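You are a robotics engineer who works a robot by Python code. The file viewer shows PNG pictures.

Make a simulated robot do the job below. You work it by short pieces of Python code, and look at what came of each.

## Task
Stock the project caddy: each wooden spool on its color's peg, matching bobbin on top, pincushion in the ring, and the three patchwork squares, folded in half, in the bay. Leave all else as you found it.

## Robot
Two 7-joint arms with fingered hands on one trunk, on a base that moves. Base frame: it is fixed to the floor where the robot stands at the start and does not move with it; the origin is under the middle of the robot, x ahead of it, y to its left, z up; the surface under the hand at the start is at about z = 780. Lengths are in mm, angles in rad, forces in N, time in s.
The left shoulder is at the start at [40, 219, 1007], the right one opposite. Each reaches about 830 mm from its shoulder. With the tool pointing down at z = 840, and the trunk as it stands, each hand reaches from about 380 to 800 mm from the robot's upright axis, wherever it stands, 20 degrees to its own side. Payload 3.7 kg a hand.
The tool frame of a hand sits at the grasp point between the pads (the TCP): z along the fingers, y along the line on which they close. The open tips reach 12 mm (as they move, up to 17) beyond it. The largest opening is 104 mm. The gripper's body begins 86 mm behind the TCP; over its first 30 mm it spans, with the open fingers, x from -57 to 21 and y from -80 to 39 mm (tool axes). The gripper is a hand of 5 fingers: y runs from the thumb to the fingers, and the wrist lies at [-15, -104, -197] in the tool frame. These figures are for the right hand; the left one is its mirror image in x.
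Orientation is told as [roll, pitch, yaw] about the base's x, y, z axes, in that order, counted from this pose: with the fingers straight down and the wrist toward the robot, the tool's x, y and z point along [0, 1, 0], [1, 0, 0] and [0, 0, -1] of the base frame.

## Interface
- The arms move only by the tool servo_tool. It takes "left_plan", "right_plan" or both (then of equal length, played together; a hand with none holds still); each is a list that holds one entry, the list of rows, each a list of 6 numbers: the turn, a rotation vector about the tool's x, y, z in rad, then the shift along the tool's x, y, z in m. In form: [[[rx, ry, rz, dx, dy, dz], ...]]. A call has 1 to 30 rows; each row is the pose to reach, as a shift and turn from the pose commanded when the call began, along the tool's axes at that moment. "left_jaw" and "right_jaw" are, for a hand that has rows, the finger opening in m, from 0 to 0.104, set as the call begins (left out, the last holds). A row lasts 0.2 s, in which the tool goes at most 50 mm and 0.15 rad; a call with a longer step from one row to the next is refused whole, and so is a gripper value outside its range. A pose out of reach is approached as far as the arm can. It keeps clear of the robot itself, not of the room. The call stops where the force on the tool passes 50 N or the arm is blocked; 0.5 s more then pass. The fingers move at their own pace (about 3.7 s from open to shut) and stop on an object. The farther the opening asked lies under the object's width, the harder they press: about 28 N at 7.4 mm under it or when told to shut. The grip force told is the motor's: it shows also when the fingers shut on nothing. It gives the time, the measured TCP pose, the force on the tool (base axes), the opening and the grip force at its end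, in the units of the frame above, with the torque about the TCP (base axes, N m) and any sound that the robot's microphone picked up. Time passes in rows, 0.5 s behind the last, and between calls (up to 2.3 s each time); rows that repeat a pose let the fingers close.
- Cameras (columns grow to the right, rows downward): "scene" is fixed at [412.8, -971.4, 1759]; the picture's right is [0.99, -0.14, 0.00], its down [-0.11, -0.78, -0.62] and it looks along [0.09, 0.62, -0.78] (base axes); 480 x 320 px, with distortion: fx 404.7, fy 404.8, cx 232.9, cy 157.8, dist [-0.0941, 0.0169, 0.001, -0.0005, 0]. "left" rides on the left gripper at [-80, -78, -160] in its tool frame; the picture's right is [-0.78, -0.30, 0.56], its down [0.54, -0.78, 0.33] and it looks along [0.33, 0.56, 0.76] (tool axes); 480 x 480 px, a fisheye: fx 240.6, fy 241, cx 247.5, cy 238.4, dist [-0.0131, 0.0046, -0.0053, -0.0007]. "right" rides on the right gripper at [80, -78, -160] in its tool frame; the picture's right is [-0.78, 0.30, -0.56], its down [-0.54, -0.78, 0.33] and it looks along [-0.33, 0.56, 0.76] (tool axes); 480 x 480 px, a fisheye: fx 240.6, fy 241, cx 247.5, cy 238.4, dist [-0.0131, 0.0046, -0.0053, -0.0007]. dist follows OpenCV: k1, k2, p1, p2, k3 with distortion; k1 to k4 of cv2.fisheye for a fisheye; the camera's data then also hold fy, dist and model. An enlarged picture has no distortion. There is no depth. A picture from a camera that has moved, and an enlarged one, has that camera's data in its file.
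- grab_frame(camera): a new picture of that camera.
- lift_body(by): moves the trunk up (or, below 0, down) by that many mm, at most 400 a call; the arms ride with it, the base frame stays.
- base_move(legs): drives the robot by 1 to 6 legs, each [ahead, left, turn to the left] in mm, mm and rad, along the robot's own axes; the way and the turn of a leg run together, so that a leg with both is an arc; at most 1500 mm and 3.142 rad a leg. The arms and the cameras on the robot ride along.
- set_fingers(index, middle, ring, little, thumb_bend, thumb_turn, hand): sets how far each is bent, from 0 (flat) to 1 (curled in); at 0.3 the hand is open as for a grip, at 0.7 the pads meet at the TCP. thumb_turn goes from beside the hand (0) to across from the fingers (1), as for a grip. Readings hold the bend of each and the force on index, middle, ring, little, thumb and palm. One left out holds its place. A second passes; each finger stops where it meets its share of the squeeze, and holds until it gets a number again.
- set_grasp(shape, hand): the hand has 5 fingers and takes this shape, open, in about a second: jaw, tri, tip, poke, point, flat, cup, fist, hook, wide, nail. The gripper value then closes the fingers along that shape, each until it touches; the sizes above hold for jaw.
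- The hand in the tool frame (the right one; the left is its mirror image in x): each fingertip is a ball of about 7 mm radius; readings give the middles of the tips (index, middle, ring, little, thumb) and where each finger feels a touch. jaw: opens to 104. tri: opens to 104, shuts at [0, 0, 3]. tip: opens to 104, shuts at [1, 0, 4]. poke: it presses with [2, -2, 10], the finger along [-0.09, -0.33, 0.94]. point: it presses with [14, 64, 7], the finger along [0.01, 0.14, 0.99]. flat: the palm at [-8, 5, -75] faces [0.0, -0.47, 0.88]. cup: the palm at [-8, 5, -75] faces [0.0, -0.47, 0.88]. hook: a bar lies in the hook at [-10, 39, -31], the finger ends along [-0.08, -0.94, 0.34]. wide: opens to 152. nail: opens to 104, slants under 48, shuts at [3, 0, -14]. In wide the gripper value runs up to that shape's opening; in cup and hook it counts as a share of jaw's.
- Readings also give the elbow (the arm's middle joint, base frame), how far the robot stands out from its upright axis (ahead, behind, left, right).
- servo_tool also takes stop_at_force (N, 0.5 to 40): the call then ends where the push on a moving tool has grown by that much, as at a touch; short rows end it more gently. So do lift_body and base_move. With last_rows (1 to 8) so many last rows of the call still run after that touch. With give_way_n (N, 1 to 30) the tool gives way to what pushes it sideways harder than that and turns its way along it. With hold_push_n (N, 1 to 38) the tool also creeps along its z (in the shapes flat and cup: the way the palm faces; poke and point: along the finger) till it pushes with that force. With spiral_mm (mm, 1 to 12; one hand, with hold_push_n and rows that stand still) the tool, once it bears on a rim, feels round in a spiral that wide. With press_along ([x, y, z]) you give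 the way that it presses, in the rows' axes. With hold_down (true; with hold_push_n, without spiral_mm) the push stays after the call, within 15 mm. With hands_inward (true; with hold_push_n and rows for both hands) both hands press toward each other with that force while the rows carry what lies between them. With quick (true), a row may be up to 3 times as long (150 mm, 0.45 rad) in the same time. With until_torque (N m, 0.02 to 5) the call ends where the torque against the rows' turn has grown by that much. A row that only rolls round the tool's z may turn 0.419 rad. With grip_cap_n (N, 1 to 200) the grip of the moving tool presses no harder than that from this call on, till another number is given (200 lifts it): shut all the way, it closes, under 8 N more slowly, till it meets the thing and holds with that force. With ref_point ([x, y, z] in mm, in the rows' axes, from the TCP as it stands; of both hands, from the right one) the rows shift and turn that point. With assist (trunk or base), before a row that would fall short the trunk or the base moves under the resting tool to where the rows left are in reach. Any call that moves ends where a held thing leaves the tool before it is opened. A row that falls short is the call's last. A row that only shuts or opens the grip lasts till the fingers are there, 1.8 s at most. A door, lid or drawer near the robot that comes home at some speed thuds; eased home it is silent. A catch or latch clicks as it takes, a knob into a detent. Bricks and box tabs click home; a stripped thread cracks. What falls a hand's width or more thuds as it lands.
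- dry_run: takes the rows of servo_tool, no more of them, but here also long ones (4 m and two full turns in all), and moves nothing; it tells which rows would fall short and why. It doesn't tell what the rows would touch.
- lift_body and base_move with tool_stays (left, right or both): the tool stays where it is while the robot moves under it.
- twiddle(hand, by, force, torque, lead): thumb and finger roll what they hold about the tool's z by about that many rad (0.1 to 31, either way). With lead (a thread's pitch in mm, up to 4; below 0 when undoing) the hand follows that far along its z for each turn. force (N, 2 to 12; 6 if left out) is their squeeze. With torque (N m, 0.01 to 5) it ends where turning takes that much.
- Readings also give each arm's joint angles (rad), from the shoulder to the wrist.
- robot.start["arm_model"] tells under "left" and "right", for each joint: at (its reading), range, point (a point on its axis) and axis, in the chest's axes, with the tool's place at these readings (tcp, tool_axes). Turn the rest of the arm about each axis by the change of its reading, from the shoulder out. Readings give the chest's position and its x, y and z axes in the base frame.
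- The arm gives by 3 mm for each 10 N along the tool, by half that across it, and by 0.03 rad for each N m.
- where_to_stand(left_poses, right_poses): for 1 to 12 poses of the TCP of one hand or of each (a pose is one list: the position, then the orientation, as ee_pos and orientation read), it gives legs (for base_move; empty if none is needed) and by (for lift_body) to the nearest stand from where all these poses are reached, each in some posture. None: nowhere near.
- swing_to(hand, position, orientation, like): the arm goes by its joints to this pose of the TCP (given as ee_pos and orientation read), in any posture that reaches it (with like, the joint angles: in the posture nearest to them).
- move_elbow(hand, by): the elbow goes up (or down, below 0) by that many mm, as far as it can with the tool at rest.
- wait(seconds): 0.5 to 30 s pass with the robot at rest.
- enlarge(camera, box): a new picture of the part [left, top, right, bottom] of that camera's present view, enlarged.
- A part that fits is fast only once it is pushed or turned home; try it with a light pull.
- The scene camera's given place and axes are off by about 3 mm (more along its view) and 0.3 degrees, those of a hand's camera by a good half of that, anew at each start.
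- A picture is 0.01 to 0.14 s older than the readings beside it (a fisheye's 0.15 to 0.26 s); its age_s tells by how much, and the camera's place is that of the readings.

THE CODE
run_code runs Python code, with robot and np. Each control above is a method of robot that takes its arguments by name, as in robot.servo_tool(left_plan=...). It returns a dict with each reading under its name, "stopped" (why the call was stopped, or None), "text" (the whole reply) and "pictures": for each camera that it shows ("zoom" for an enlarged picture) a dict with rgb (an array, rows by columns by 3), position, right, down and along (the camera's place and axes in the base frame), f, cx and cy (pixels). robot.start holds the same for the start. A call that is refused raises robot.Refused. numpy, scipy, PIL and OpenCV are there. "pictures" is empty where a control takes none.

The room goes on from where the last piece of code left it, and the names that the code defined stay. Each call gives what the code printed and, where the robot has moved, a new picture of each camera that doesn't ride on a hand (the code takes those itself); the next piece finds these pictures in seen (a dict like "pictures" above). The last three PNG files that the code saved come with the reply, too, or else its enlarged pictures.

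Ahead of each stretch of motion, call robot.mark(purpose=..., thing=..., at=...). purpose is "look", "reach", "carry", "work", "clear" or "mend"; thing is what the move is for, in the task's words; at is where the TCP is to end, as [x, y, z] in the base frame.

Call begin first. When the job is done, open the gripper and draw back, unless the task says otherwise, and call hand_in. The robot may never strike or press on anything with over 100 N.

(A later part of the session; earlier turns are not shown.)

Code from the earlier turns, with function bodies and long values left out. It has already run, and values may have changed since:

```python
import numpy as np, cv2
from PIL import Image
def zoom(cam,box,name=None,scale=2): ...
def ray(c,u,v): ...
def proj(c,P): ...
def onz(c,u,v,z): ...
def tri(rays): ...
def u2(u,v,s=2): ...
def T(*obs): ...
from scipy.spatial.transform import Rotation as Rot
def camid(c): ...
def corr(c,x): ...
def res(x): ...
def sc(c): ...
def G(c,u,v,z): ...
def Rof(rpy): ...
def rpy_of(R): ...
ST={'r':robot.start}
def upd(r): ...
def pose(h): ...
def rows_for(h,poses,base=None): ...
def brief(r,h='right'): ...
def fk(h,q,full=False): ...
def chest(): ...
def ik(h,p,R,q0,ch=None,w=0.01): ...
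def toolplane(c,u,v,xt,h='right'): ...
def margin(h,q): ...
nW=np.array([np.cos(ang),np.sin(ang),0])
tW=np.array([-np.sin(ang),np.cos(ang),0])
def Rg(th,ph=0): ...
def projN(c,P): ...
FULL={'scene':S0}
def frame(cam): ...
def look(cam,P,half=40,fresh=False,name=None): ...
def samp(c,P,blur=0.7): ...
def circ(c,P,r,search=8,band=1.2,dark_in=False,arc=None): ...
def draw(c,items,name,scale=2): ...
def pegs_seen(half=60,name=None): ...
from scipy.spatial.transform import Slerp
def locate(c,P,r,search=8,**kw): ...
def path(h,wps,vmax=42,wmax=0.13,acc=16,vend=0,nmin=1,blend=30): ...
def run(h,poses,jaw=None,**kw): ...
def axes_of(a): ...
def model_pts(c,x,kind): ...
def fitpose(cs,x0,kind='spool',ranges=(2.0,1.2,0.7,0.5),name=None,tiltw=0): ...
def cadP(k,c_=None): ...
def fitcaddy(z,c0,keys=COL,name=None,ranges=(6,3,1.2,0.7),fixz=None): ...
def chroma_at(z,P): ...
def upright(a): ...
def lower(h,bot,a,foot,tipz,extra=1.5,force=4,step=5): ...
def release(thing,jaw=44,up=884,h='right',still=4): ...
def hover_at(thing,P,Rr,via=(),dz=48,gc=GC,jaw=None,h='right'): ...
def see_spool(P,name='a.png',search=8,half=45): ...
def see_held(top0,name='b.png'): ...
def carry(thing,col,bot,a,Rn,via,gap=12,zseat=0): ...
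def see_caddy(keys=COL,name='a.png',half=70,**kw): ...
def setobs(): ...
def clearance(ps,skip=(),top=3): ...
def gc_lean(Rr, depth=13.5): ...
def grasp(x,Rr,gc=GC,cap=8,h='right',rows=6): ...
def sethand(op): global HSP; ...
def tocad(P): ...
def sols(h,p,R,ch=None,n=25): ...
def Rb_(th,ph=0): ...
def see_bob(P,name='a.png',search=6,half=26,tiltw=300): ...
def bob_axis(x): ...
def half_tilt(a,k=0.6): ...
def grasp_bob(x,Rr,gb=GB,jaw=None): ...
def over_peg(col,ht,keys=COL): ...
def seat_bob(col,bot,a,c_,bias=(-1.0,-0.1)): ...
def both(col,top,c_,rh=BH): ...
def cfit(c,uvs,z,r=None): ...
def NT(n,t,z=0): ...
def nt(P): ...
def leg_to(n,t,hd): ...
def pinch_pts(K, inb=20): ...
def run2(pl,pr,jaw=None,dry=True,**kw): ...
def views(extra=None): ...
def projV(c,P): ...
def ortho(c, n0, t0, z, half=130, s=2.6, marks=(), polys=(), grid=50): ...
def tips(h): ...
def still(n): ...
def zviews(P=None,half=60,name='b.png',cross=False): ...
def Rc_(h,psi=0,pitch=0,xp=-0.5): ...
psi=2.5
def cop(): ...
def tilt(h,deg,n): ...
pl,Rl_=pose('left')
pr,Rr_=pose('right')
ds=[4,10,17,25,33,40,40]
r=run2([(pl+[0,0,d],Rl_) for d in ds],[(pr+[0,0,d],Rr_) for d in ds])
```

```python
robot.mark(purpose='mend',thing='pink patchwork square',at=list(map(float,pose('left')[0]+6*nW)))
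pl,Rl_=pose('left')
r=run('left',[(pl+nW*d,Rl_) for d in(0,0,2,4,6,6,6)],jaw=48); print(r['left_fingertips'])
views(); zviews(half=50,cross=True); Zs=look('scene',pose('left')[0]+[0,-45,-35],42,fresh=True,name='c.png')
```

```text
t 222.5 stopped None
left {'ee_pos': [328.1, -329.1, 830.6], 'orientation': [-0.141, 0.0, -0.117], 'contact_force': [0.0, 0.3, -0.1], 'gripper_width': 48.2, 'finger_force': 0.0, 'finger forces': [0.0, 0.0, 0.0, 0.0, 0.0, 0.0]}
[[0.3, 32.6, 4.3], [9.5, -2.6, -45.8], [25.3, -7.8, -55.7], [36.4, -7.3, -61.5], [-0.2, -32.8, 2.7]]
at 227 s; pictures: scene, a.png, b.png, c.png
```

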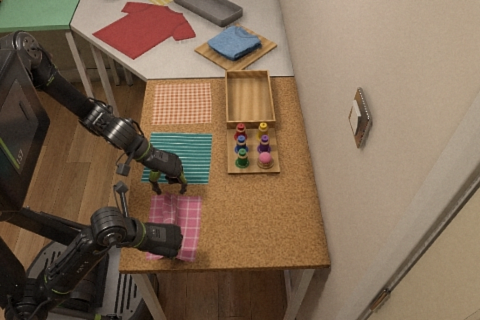

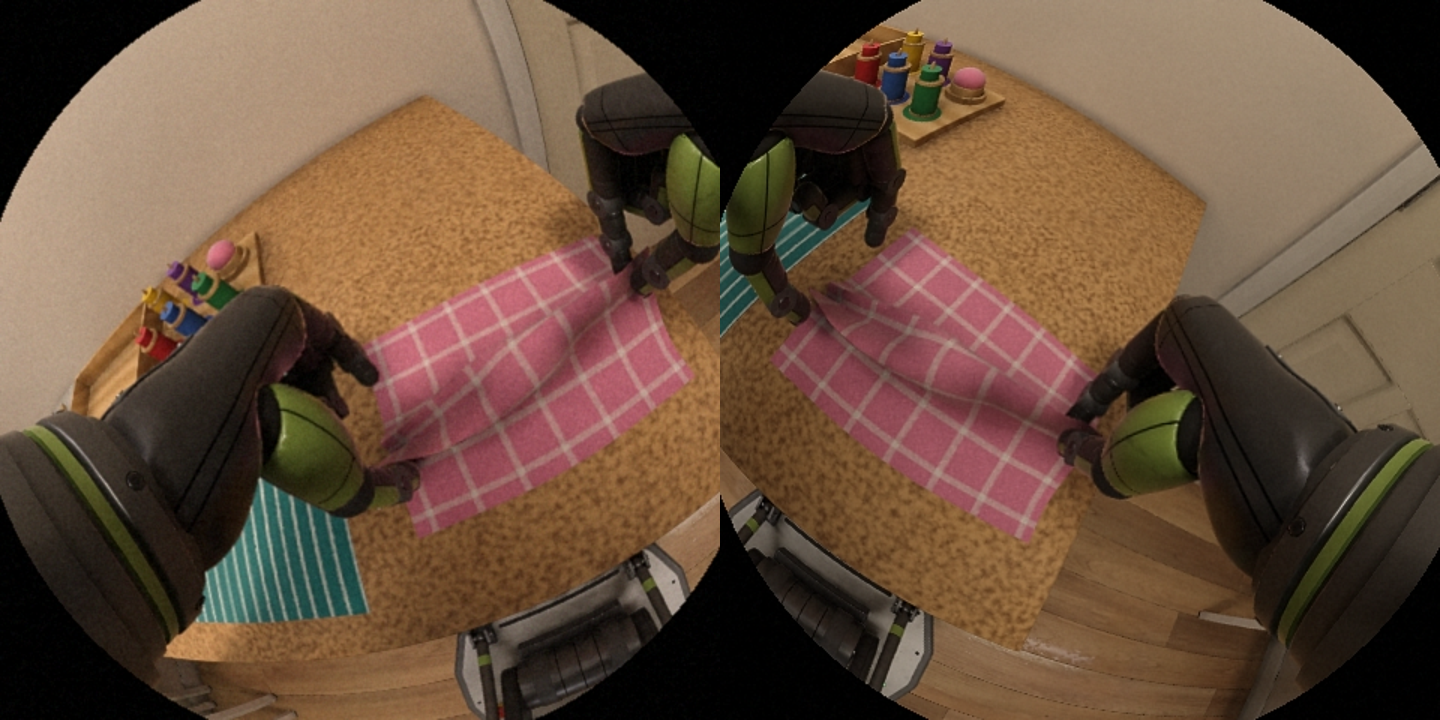

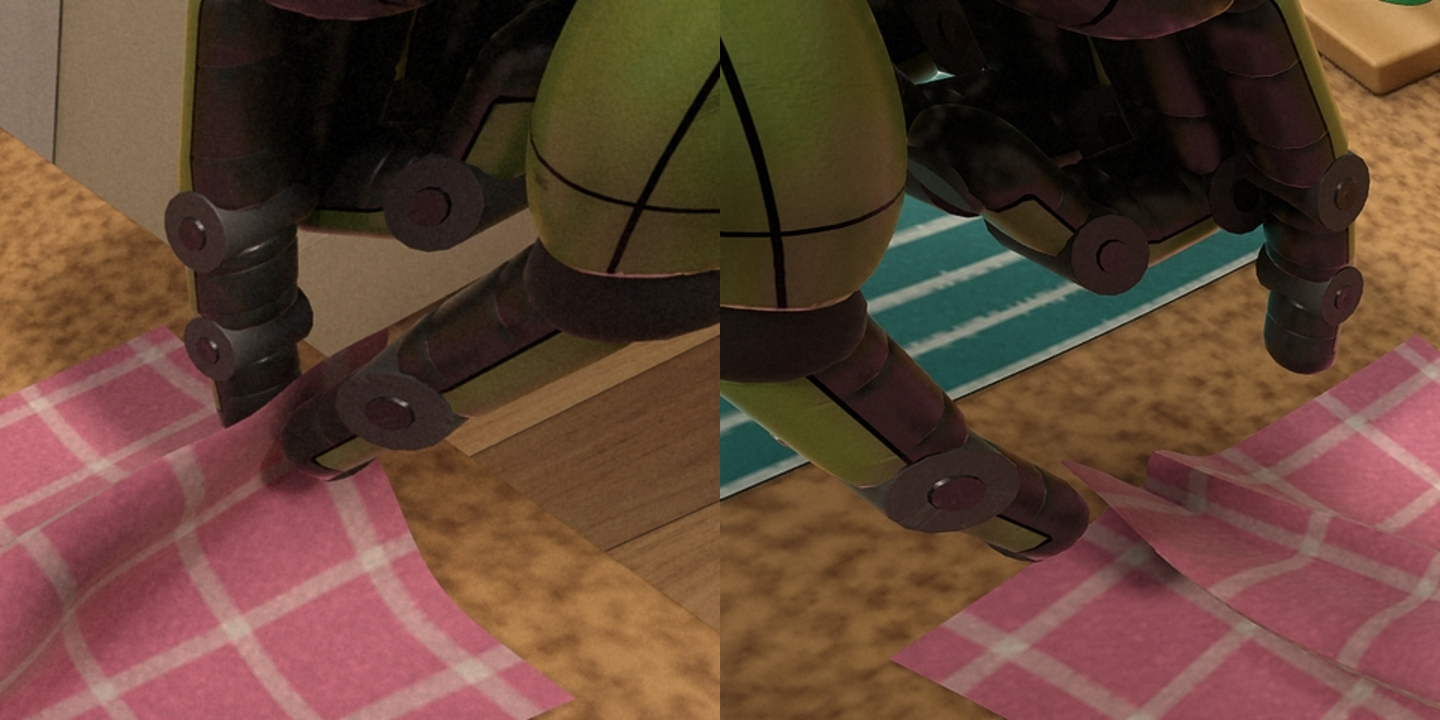

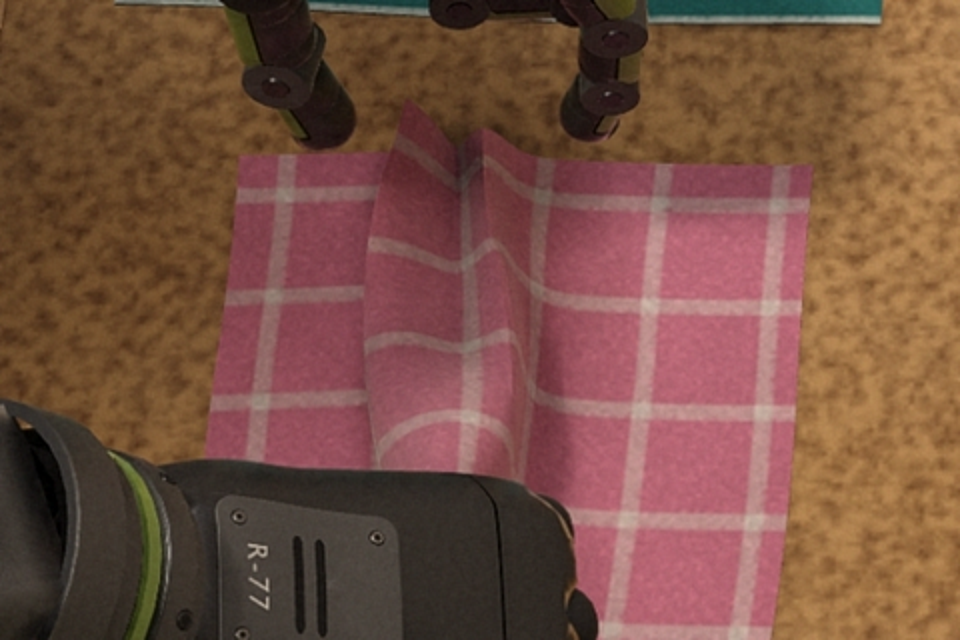

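```python
pl,Rl_=pose('left'); Rl_=Rc_('left',psi,xp=0.1)
r=run('left',path('left',[(np.r_[pl[:2],798.],Rl_)],vmax=12,acc=6))
r=run('left',[pose('left')]*3,hold_push_n=7)
r=run('left',[pose('left')]*8,hold_push_n=7,jaw=94); print(r['left_fingertips'])
views(); zviews(half=60,cross=True); Zs=look('scene',pose('left')[0]+[0,-45,0],50,fresh=True,name='c.png')
```

```text
t 230.7 stopped None
left {'ee_pos': [328.3, -329.0, 798.4], 'orientation': [-0.141, 0.0, -0.117], 'contact_force': [-0.2, 0.1, 0.0], 'gripper_width': 48.2, 'finger_force': 0.0, 'finger forces': [0.0, 0.0, 0.0, 0.0, 0.1, 0.0]}
t 231.8 stopped None
left {'ee_pos': [328.2, -329.9, 795.3], 'orientation': [-0.143, -0.003, -0.115], 'contact_force': [-0.4, 1.0, 7.4], 'gripper_width': 48.4, 'finger_force': 0.1, 'finger forces': [0.0, 0.0, 0.0, 0.0, 0.0, 0.0]}
t 234.6 stopped None
left {'ee_pos': [327.9, -330.6, 794.9], 'orientation': [-0.143, -0.005, -0.117], 'contact_force': [-1.6, 0.2, 6.0], 'gripper_width': 87.4, 'finger_force': 1.5, 'finger forces': [0.6, 0.1, 0.0, 0.0, 0.0, 0.0]}
   > left_touch: [[1.0, 46.0, 11.6], -, -, -, -]
[[-0.2, 45.9, 5.8], [8.2, -4.0, -51.4], [25.1, -6.1, -59.5], [36.7, -8.1, -66.5], [-0.1, -45.6, 4.5]]
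at 238 s; pictures: scene, a.png, b.png, c.png
```

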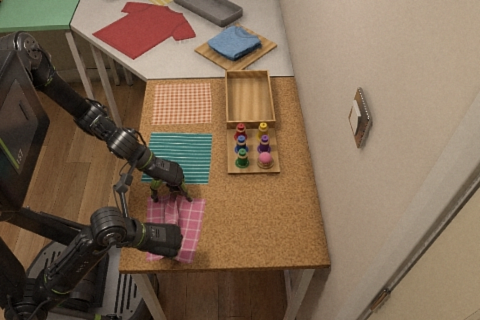

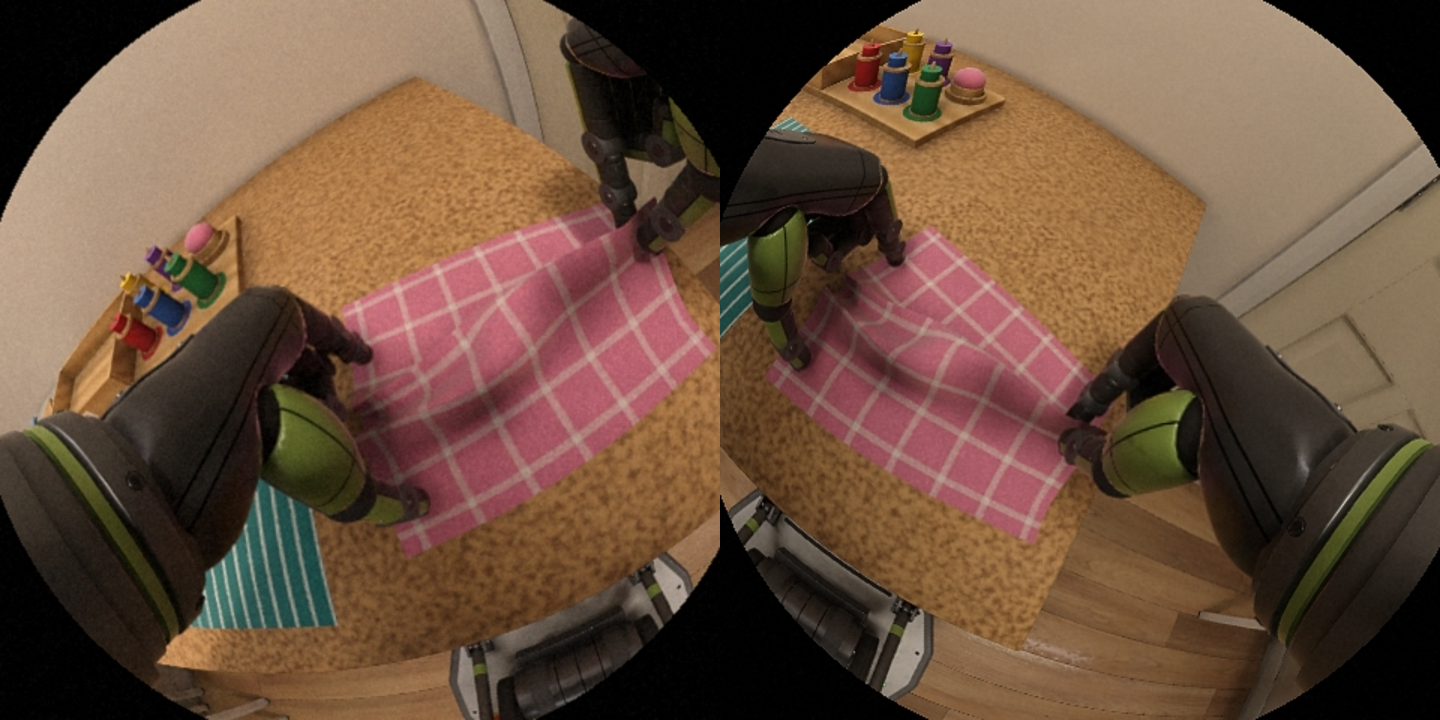

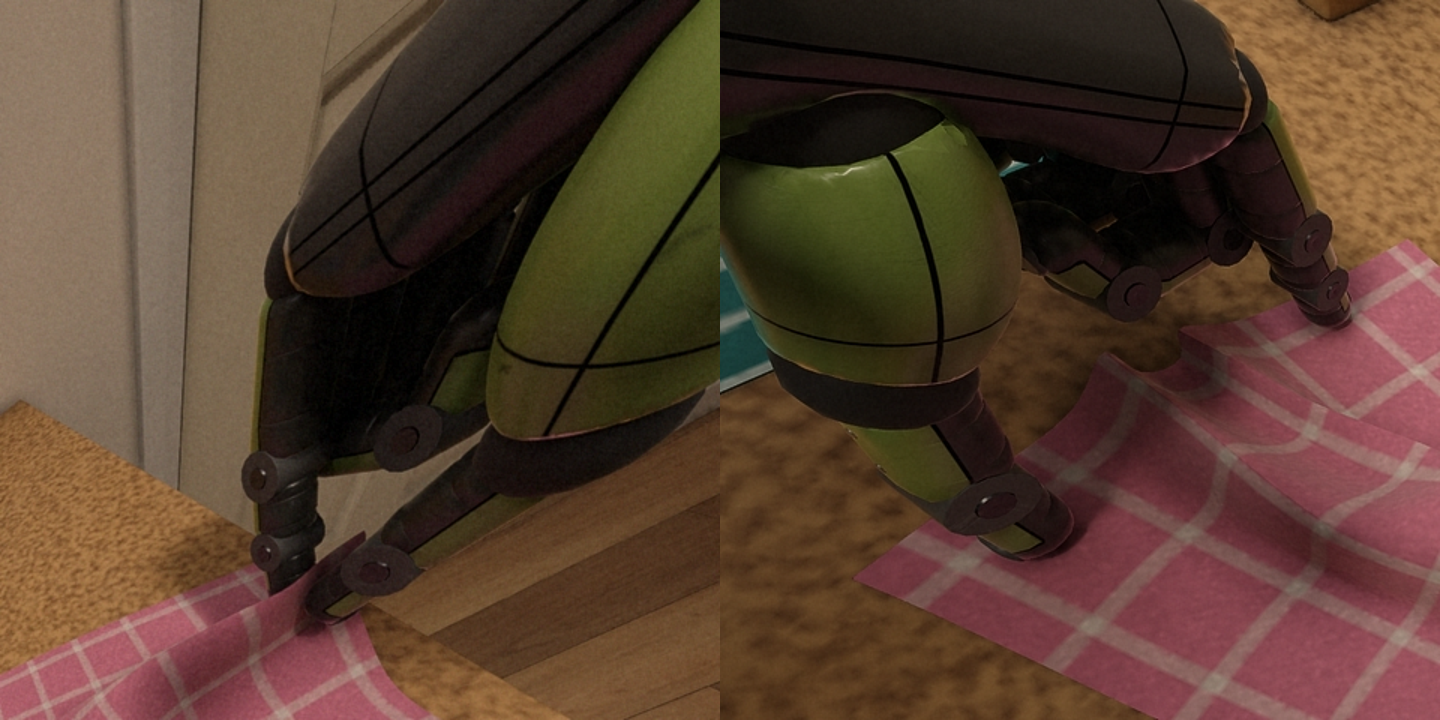

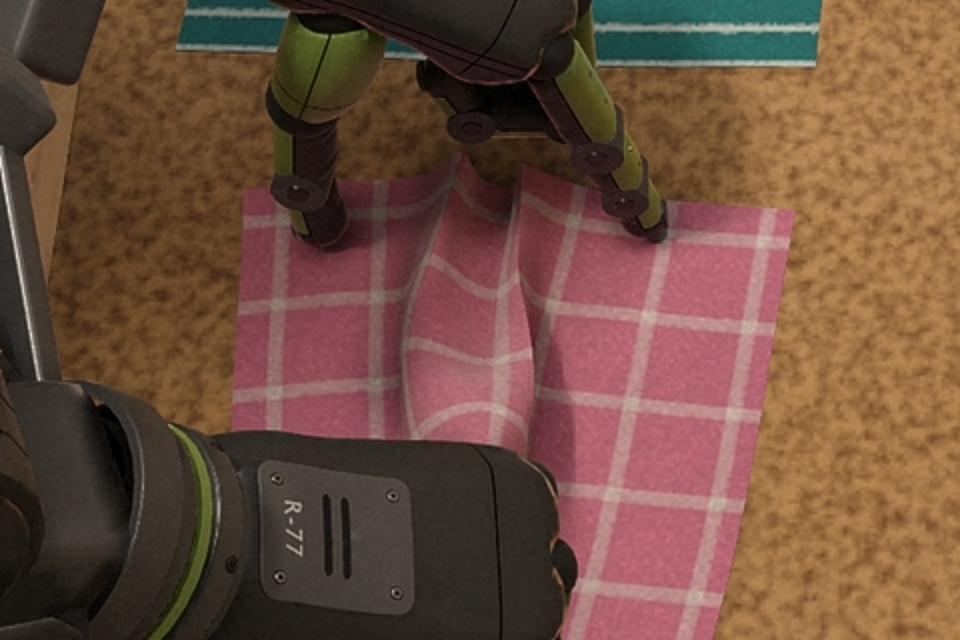

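```python
print(ST['r']['text'] if 'text' in ST['r'] else ST['r'].keys())
views()
```

```text
t: 234.6
left_ee_pos: [327.9, -330.6, 794.9]
left_orientation: [-0.143, -0.005, -0.117]
left_contact_force: [-1.6, 0.2, 6.0]
left_mean force: [0.01, 0.09, 7.84]
left_ft_torque: [-0.01, -0.25, 0.05]
left_gripper_width: 87.4
left_finger_force: 1.5
left_shape: tip
left_bend: [0.37, 0.96, 0.98, 0.99, 0.4, 0.99]
left_finger forces: [0.6, 0.1, 0.0, 0.0, 0.0, 0.0]
left_fingertips: [[-0.2, 45.9, 5.8], [8.2, -4.0, -51.4], [25.1, -6.1, -59.5], [36.7, -8.1, -66.5], [-0.1, -45.6, 4.5]]
left_touch: [[1.0, 46.0, 11.6], -, -, -, -]
left_joint angles: [0.298, 0.236, -0.812, 2.08, -0.019, -1.576, 0.902]
left_elbow: [99.0, -43.9, 861.1]
right_ee_pos: [316.8, -493.2, 829.9]
right_orientation: [0.138, 0.009, -0.009]
right_contact_force: [0.4, 0.3, -0.4]
right_mean force: [0.39, 0.26, -0.46]
right_ft_torque: [-0.03, 0.04, -0.02]
right_gripper_width: 1.7
right_finger_force: 20.3
right_shape: tip
right_bend: [0.7, 1.0, 1.0, 1.0, 0.68, 1.0]
right_finger forces: [0.0, 0.0, 0.0, 0.0, 0.0, 0.0]
right_fingertips: [[1.2, 5.2, 3.9], [-9.1, -2.3, -59.0], [-25.3, -3.8, -65.1], [-37.6, -6.3, -69.6], [0.5, -8.7, 2.4]]
right_joint angles: [0.112, 0.253, -0.243, 2.253, 0.248, -1.628, 0.367]
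right_elbow: [-11.1, -609.1, 851.1]
left joints allow a turn about the tool's z of: [4.363, -0.698]
trunk travel left (down, up): [-392.0, 79.0]
robot x, y, heading: [-76.2, -308.6, -0.105]
stands out: [460.0, 350.0, 350.0, 360.0]
chest position: [-73.2, -307.8, 1154.3]
chest axes: [[0.9948, -0.1022, -0.0003], [0.1022, 0.9948, 0.0005], [0.0003, -0.0005, 1.0]]
at 242 s; pictures: a.png
```

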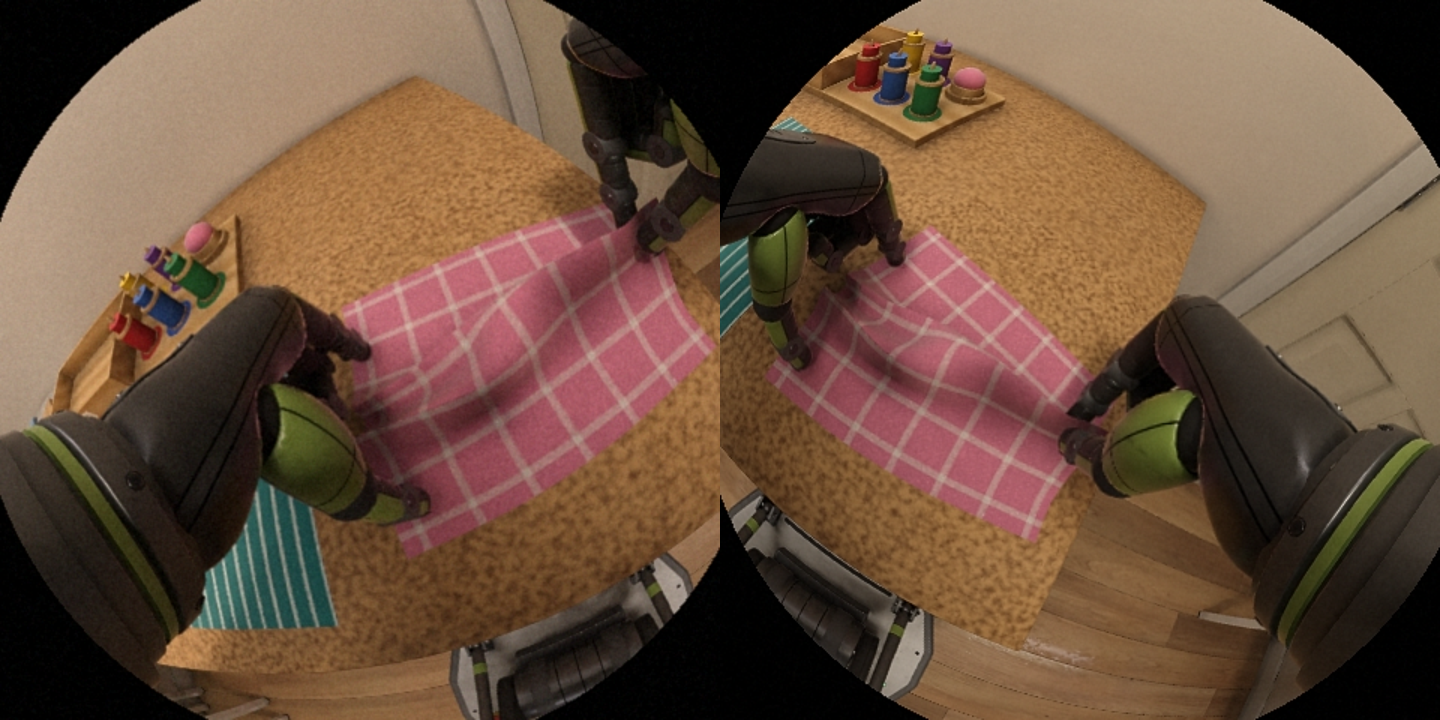

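```python
zviews(pose('left')[0]+[0,-25,0],half=80)
c=frame('scene'); z=look('scene',np.array([325,-410,790.]),half=70,name='c.png')
im=np.hstack([ortho(FULL['left'],367,-360,786,half=140,s=2.5,marks=list(tips('left'))),ortho(FULL['right'],367,-360,786,half=140,s=2.5,marks=list(tips('left')))])
Image.fromarray(im).save('a.png')
print([nt(p) for p in tips('left')],[p[2] for p in tips('left')])
```

```text
[array([ 407.09, -295.39]), array([ 357.09, -278.4 ]), array([ 315.59, -294.14])] [np.float64(789.4172741864899), np.float64(844.5861267349038), np.float64(790.2322396587404)]
at 246 s; pictures: b.png, c.png, a.png
```

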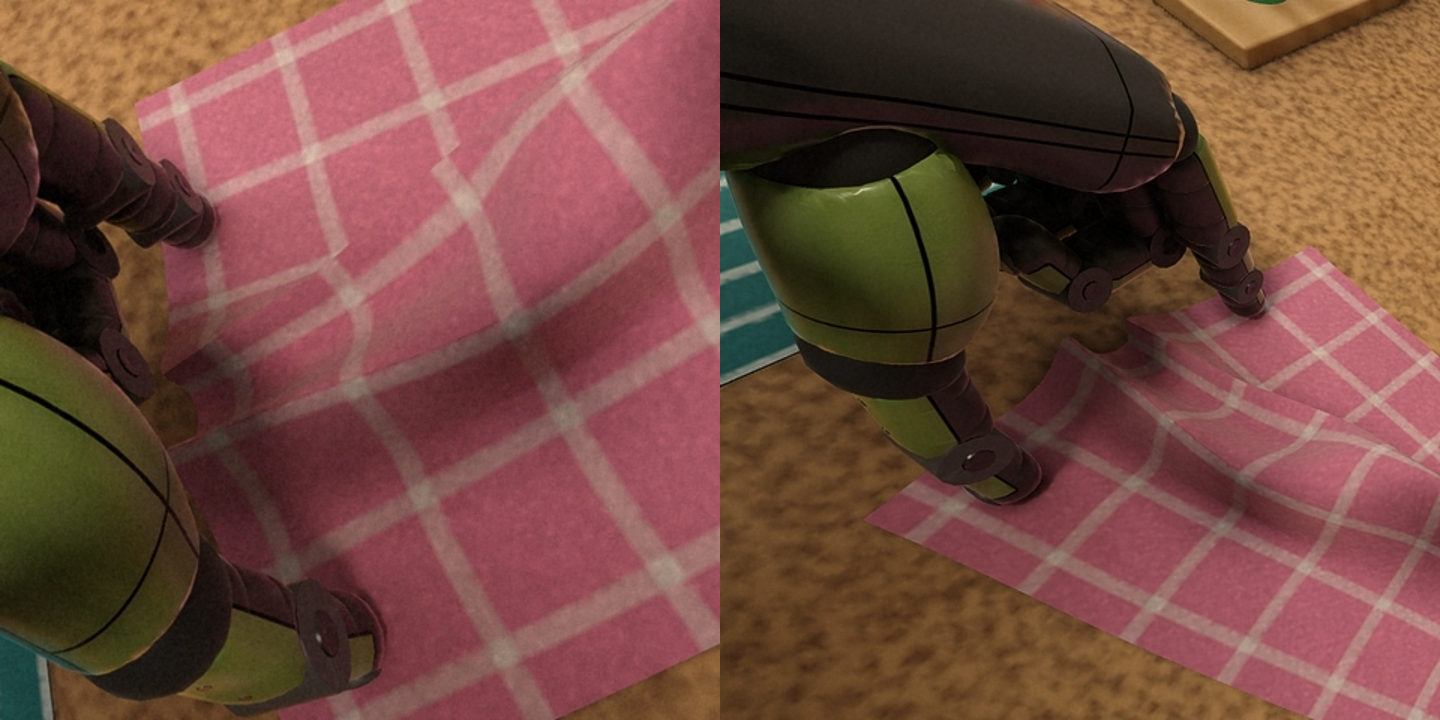

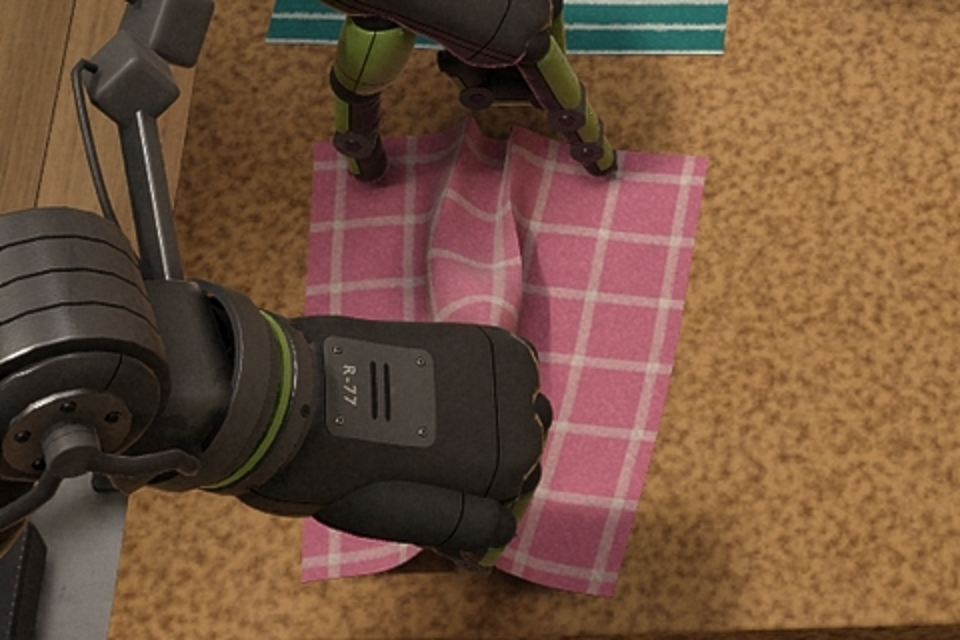

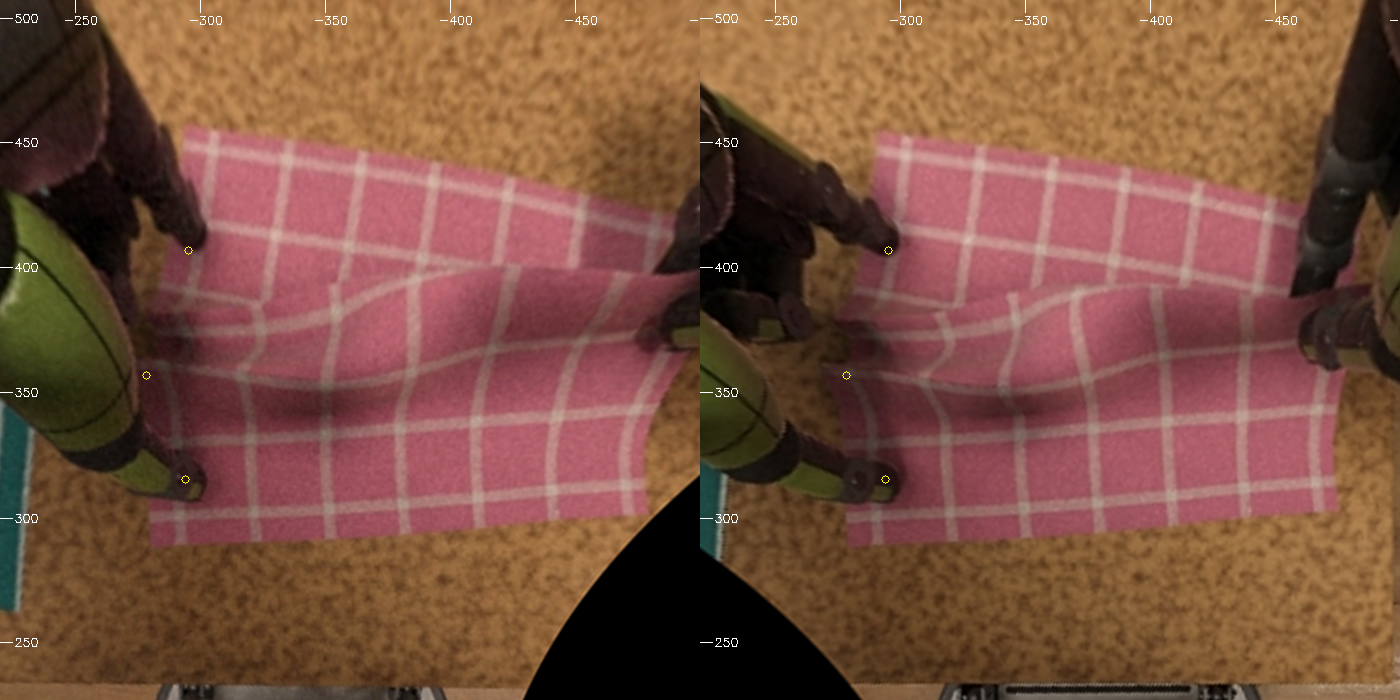

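```python
p,R=pose('left'); ti=tips('left')[0]
D=Rot.from_rotvec(tW*np.radians(5)).as_matrix()
p1=ti+D@(p-ti); R1=D@R
p2=p1+31*nW-5*tW
robot.mark(purpose='mend',thing='pink patchwork square',at=list(map(float,p2)))
ps=path('left',[(p1,R1),(p2,R1)],vmax=9,wmax=0.05,acc=5,blend=3)
print(len(ps))
r=run('left',ps+[ps[-1]]*2,hold_push_n=5)
views()
zviews(pose('left')[0]+[0,-25,0],half=80)
im=np.hstack([ortho(FULL['left'],367,-360,786,half=140,s=2.5,marks=list(tips('left'))),ortho(FULL['right'],367,-360,786,half=140,s=2.5,marks=list(tips('left')))])
Image.fromarray(im).save('c.png')
```

```text
7
t 248.9 stopped None
left {'ee_pos': [359.1, -339.0, 797.1], 'orientation': [-0.145, 0.077, -0.114], 'contact_force': [-1.1, 1.0, 4.9], 'gripper_width': 93.8, 'finger_force': 0.0, 'finger forces': [1.0, 0.0, 0.1, 0.1, 0.0, 0.1]}
   > left_touch: [[0.4, 53.8, 9.8], -, -, -, -]
at 252 s; pictures: scene, a.png, b.png, c.png
```

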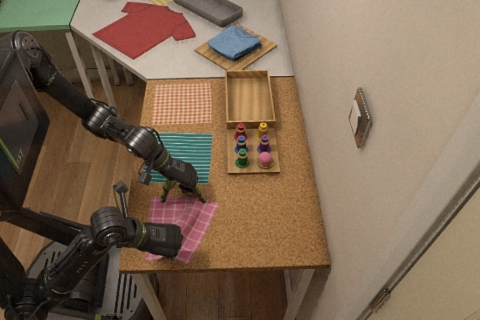

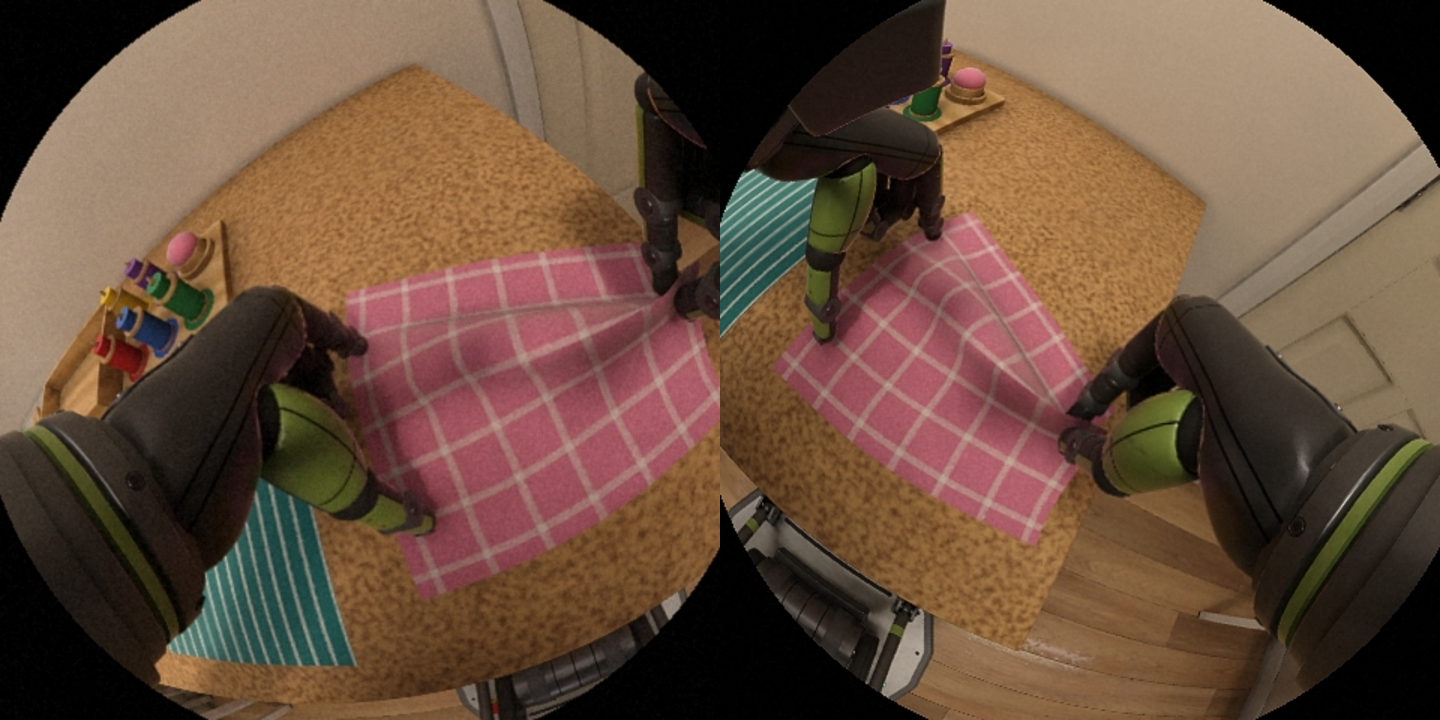

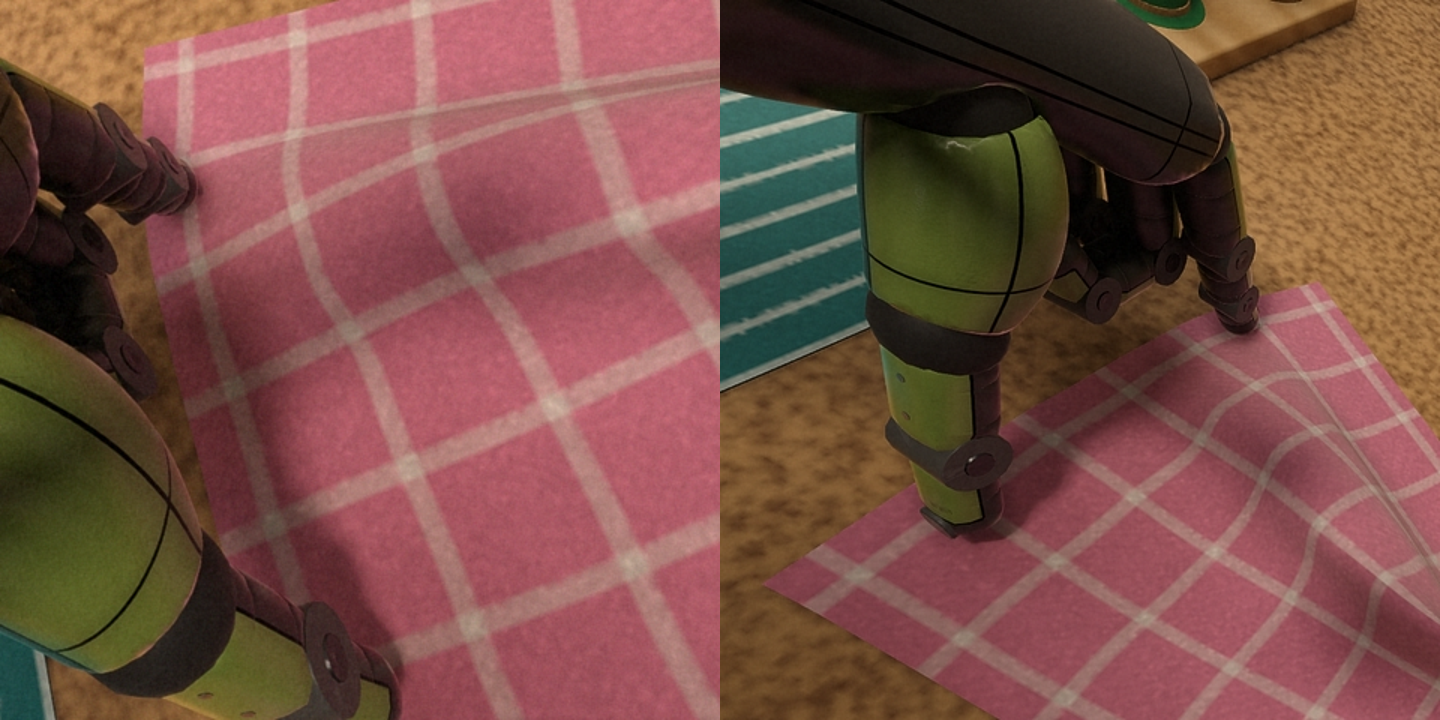

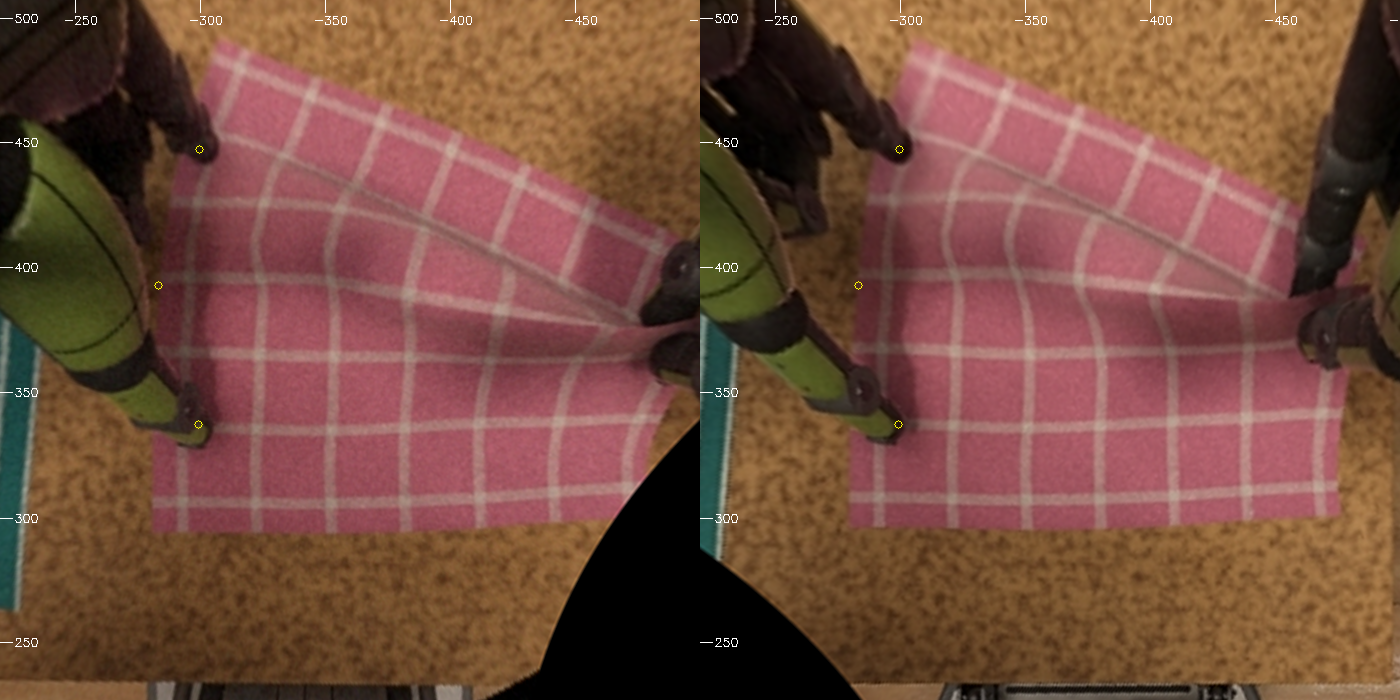

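```python
p,R=pose('left'); RL=Rc_('left',0,0,0.2)
tgt=NT(393.7,-299.5,801)
robot.mark(purpose='reach',thing='pink patchwork square',at=list(map(float,NT(393.7,-299.5,795))))
up=p+[0,0,14]
ps=[(p+[0,0,9],R)]
sl=Slerp([0,1],Rot.from_matrix([R,RL]))
for k in range(1,10):
    s=k/9; e=s*s*(3-2*s); q=p*(1-e)+tgt*e; q[2]=np.interp(s,[0,0.15,0.45,1],[p[2]+9,p[2]+14,p[2]+14,tgt[2]])
    ps.append((q,sl(e).as_matrix()))
r=run('left',ps+[ps[-1]]*1,jaw=32)
print(r['left_fingertips']); print([(nt(p).round(1),p[2].round(1)) for p in tips('left')])
zviews(pose('left')[0]+[0,-5,-8],half=60)
im=np.hstack([ortho(FULL['left'],390,-320,785,half=100,s=3.5,marks=list(tips('left'))),ortho(FULL['right'],390,-320,785,half=100,s=3.5,marks=list(tips('left')))])
Image.fromarray(im).save('c.png')
```

```text
t 254.4 stopped None
left {'ee_pos': [359.3, -339.1, 797.9], 'orientation': [-0.138, 0.017, -0.157], 'contact_force': [-0.2, 0.2, 0.2], 'gripper_width': 31.1, 'finger_force': 0.1, 'finger forces': [0.0, 0.0, 0.0, 0.0, 0.0, 0.0]}
[[-0.2, 23.4, 4.2], [8.4, -3.0, -47.0], [24.7, -7.0, -54.4], [35.8, -8.4, -62.5], [0.6, -23.9, 2.8]]
[(array([ 416.6, -301. ]), np.float64(793.4)), (array([ 391.8, -284.1]), np.float64(843.3)), (array([ 369.4, -297.6]), np.float64(795.5))]
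at 256 s; pictures: scene, b.png, c.png
```

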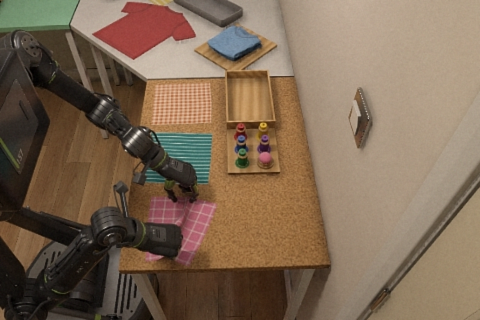

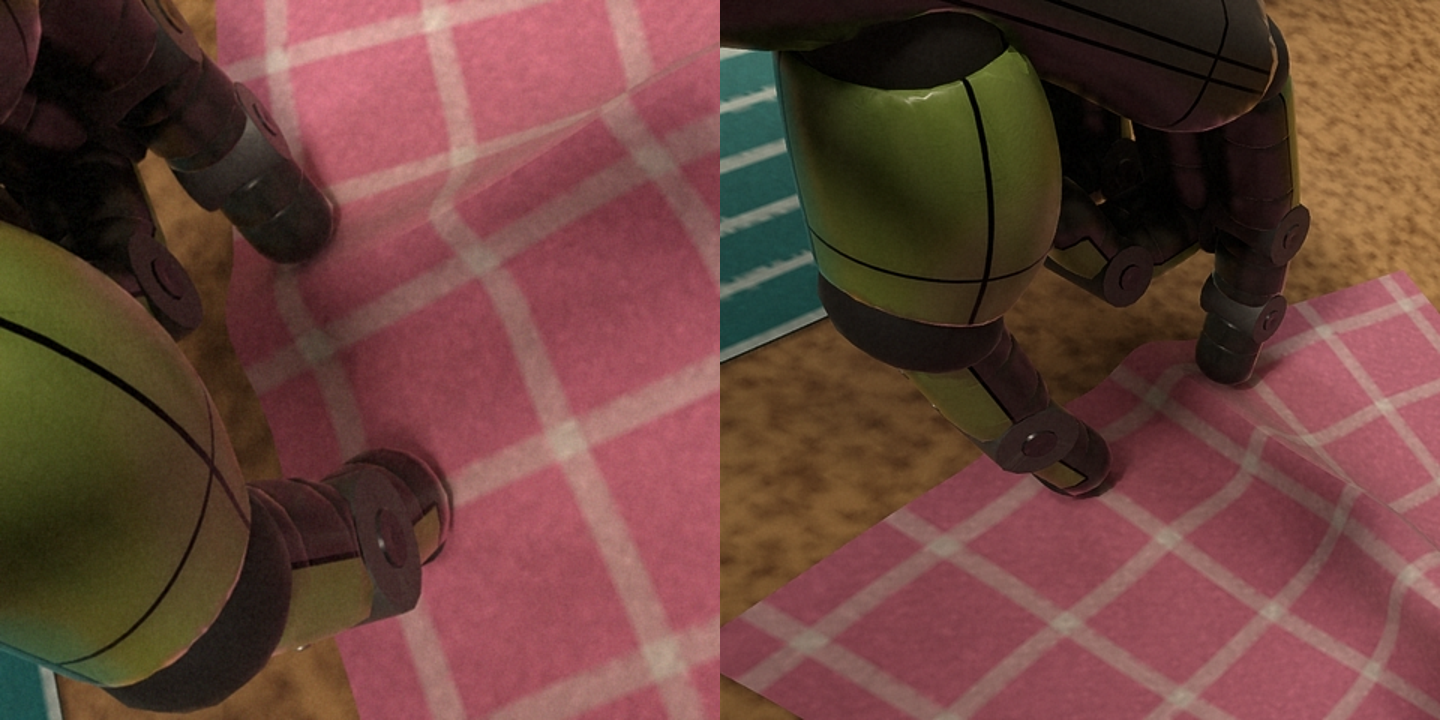

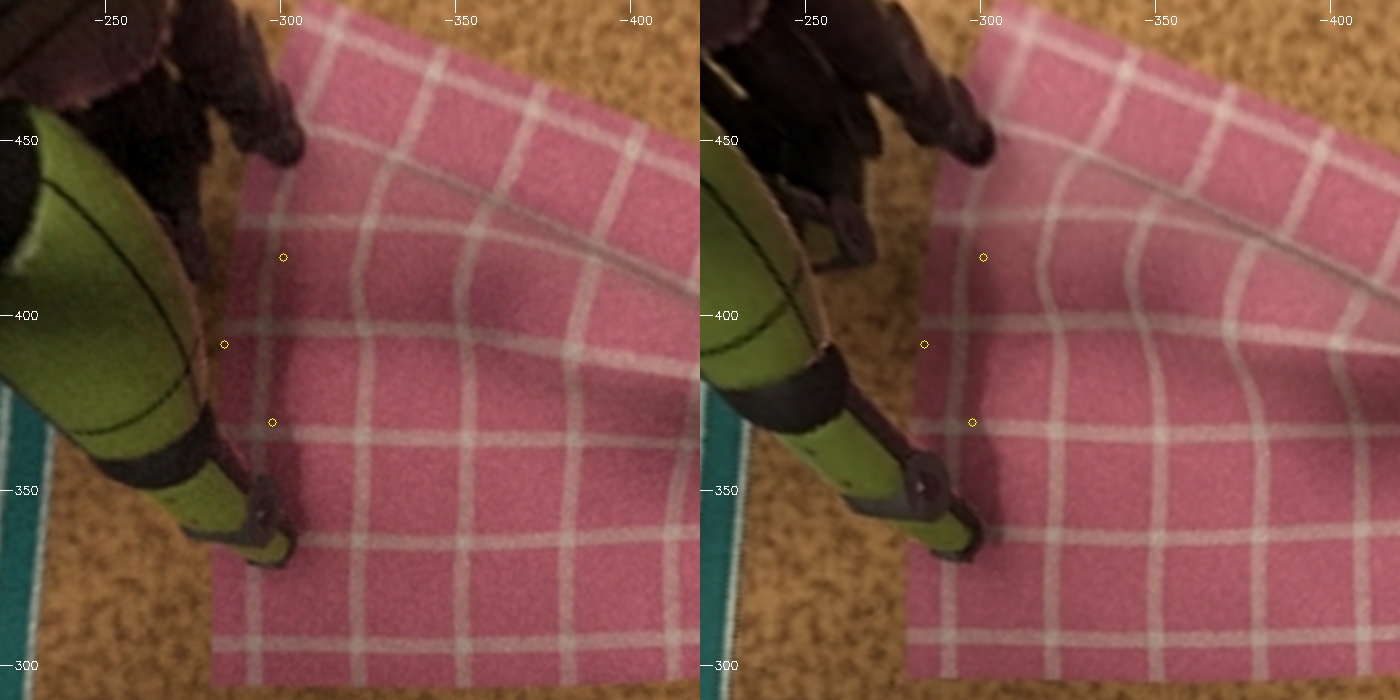

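```python
frame('left');frame('right')
im=np.hstack([ortho(FULL['left'],390,-320,785,half=100,s=3.5,marks=list(tips('left'))),ortho(FULL['right'],390,-320,785,half=100,s=3.5,marks=list(tips('left')))])
Image.fromarray(im).save('c.png')
z=look('scene',pose('left')[0],half=40,name='a.png')
```

```text
at 260 s; pictures: c.png, a.png
```

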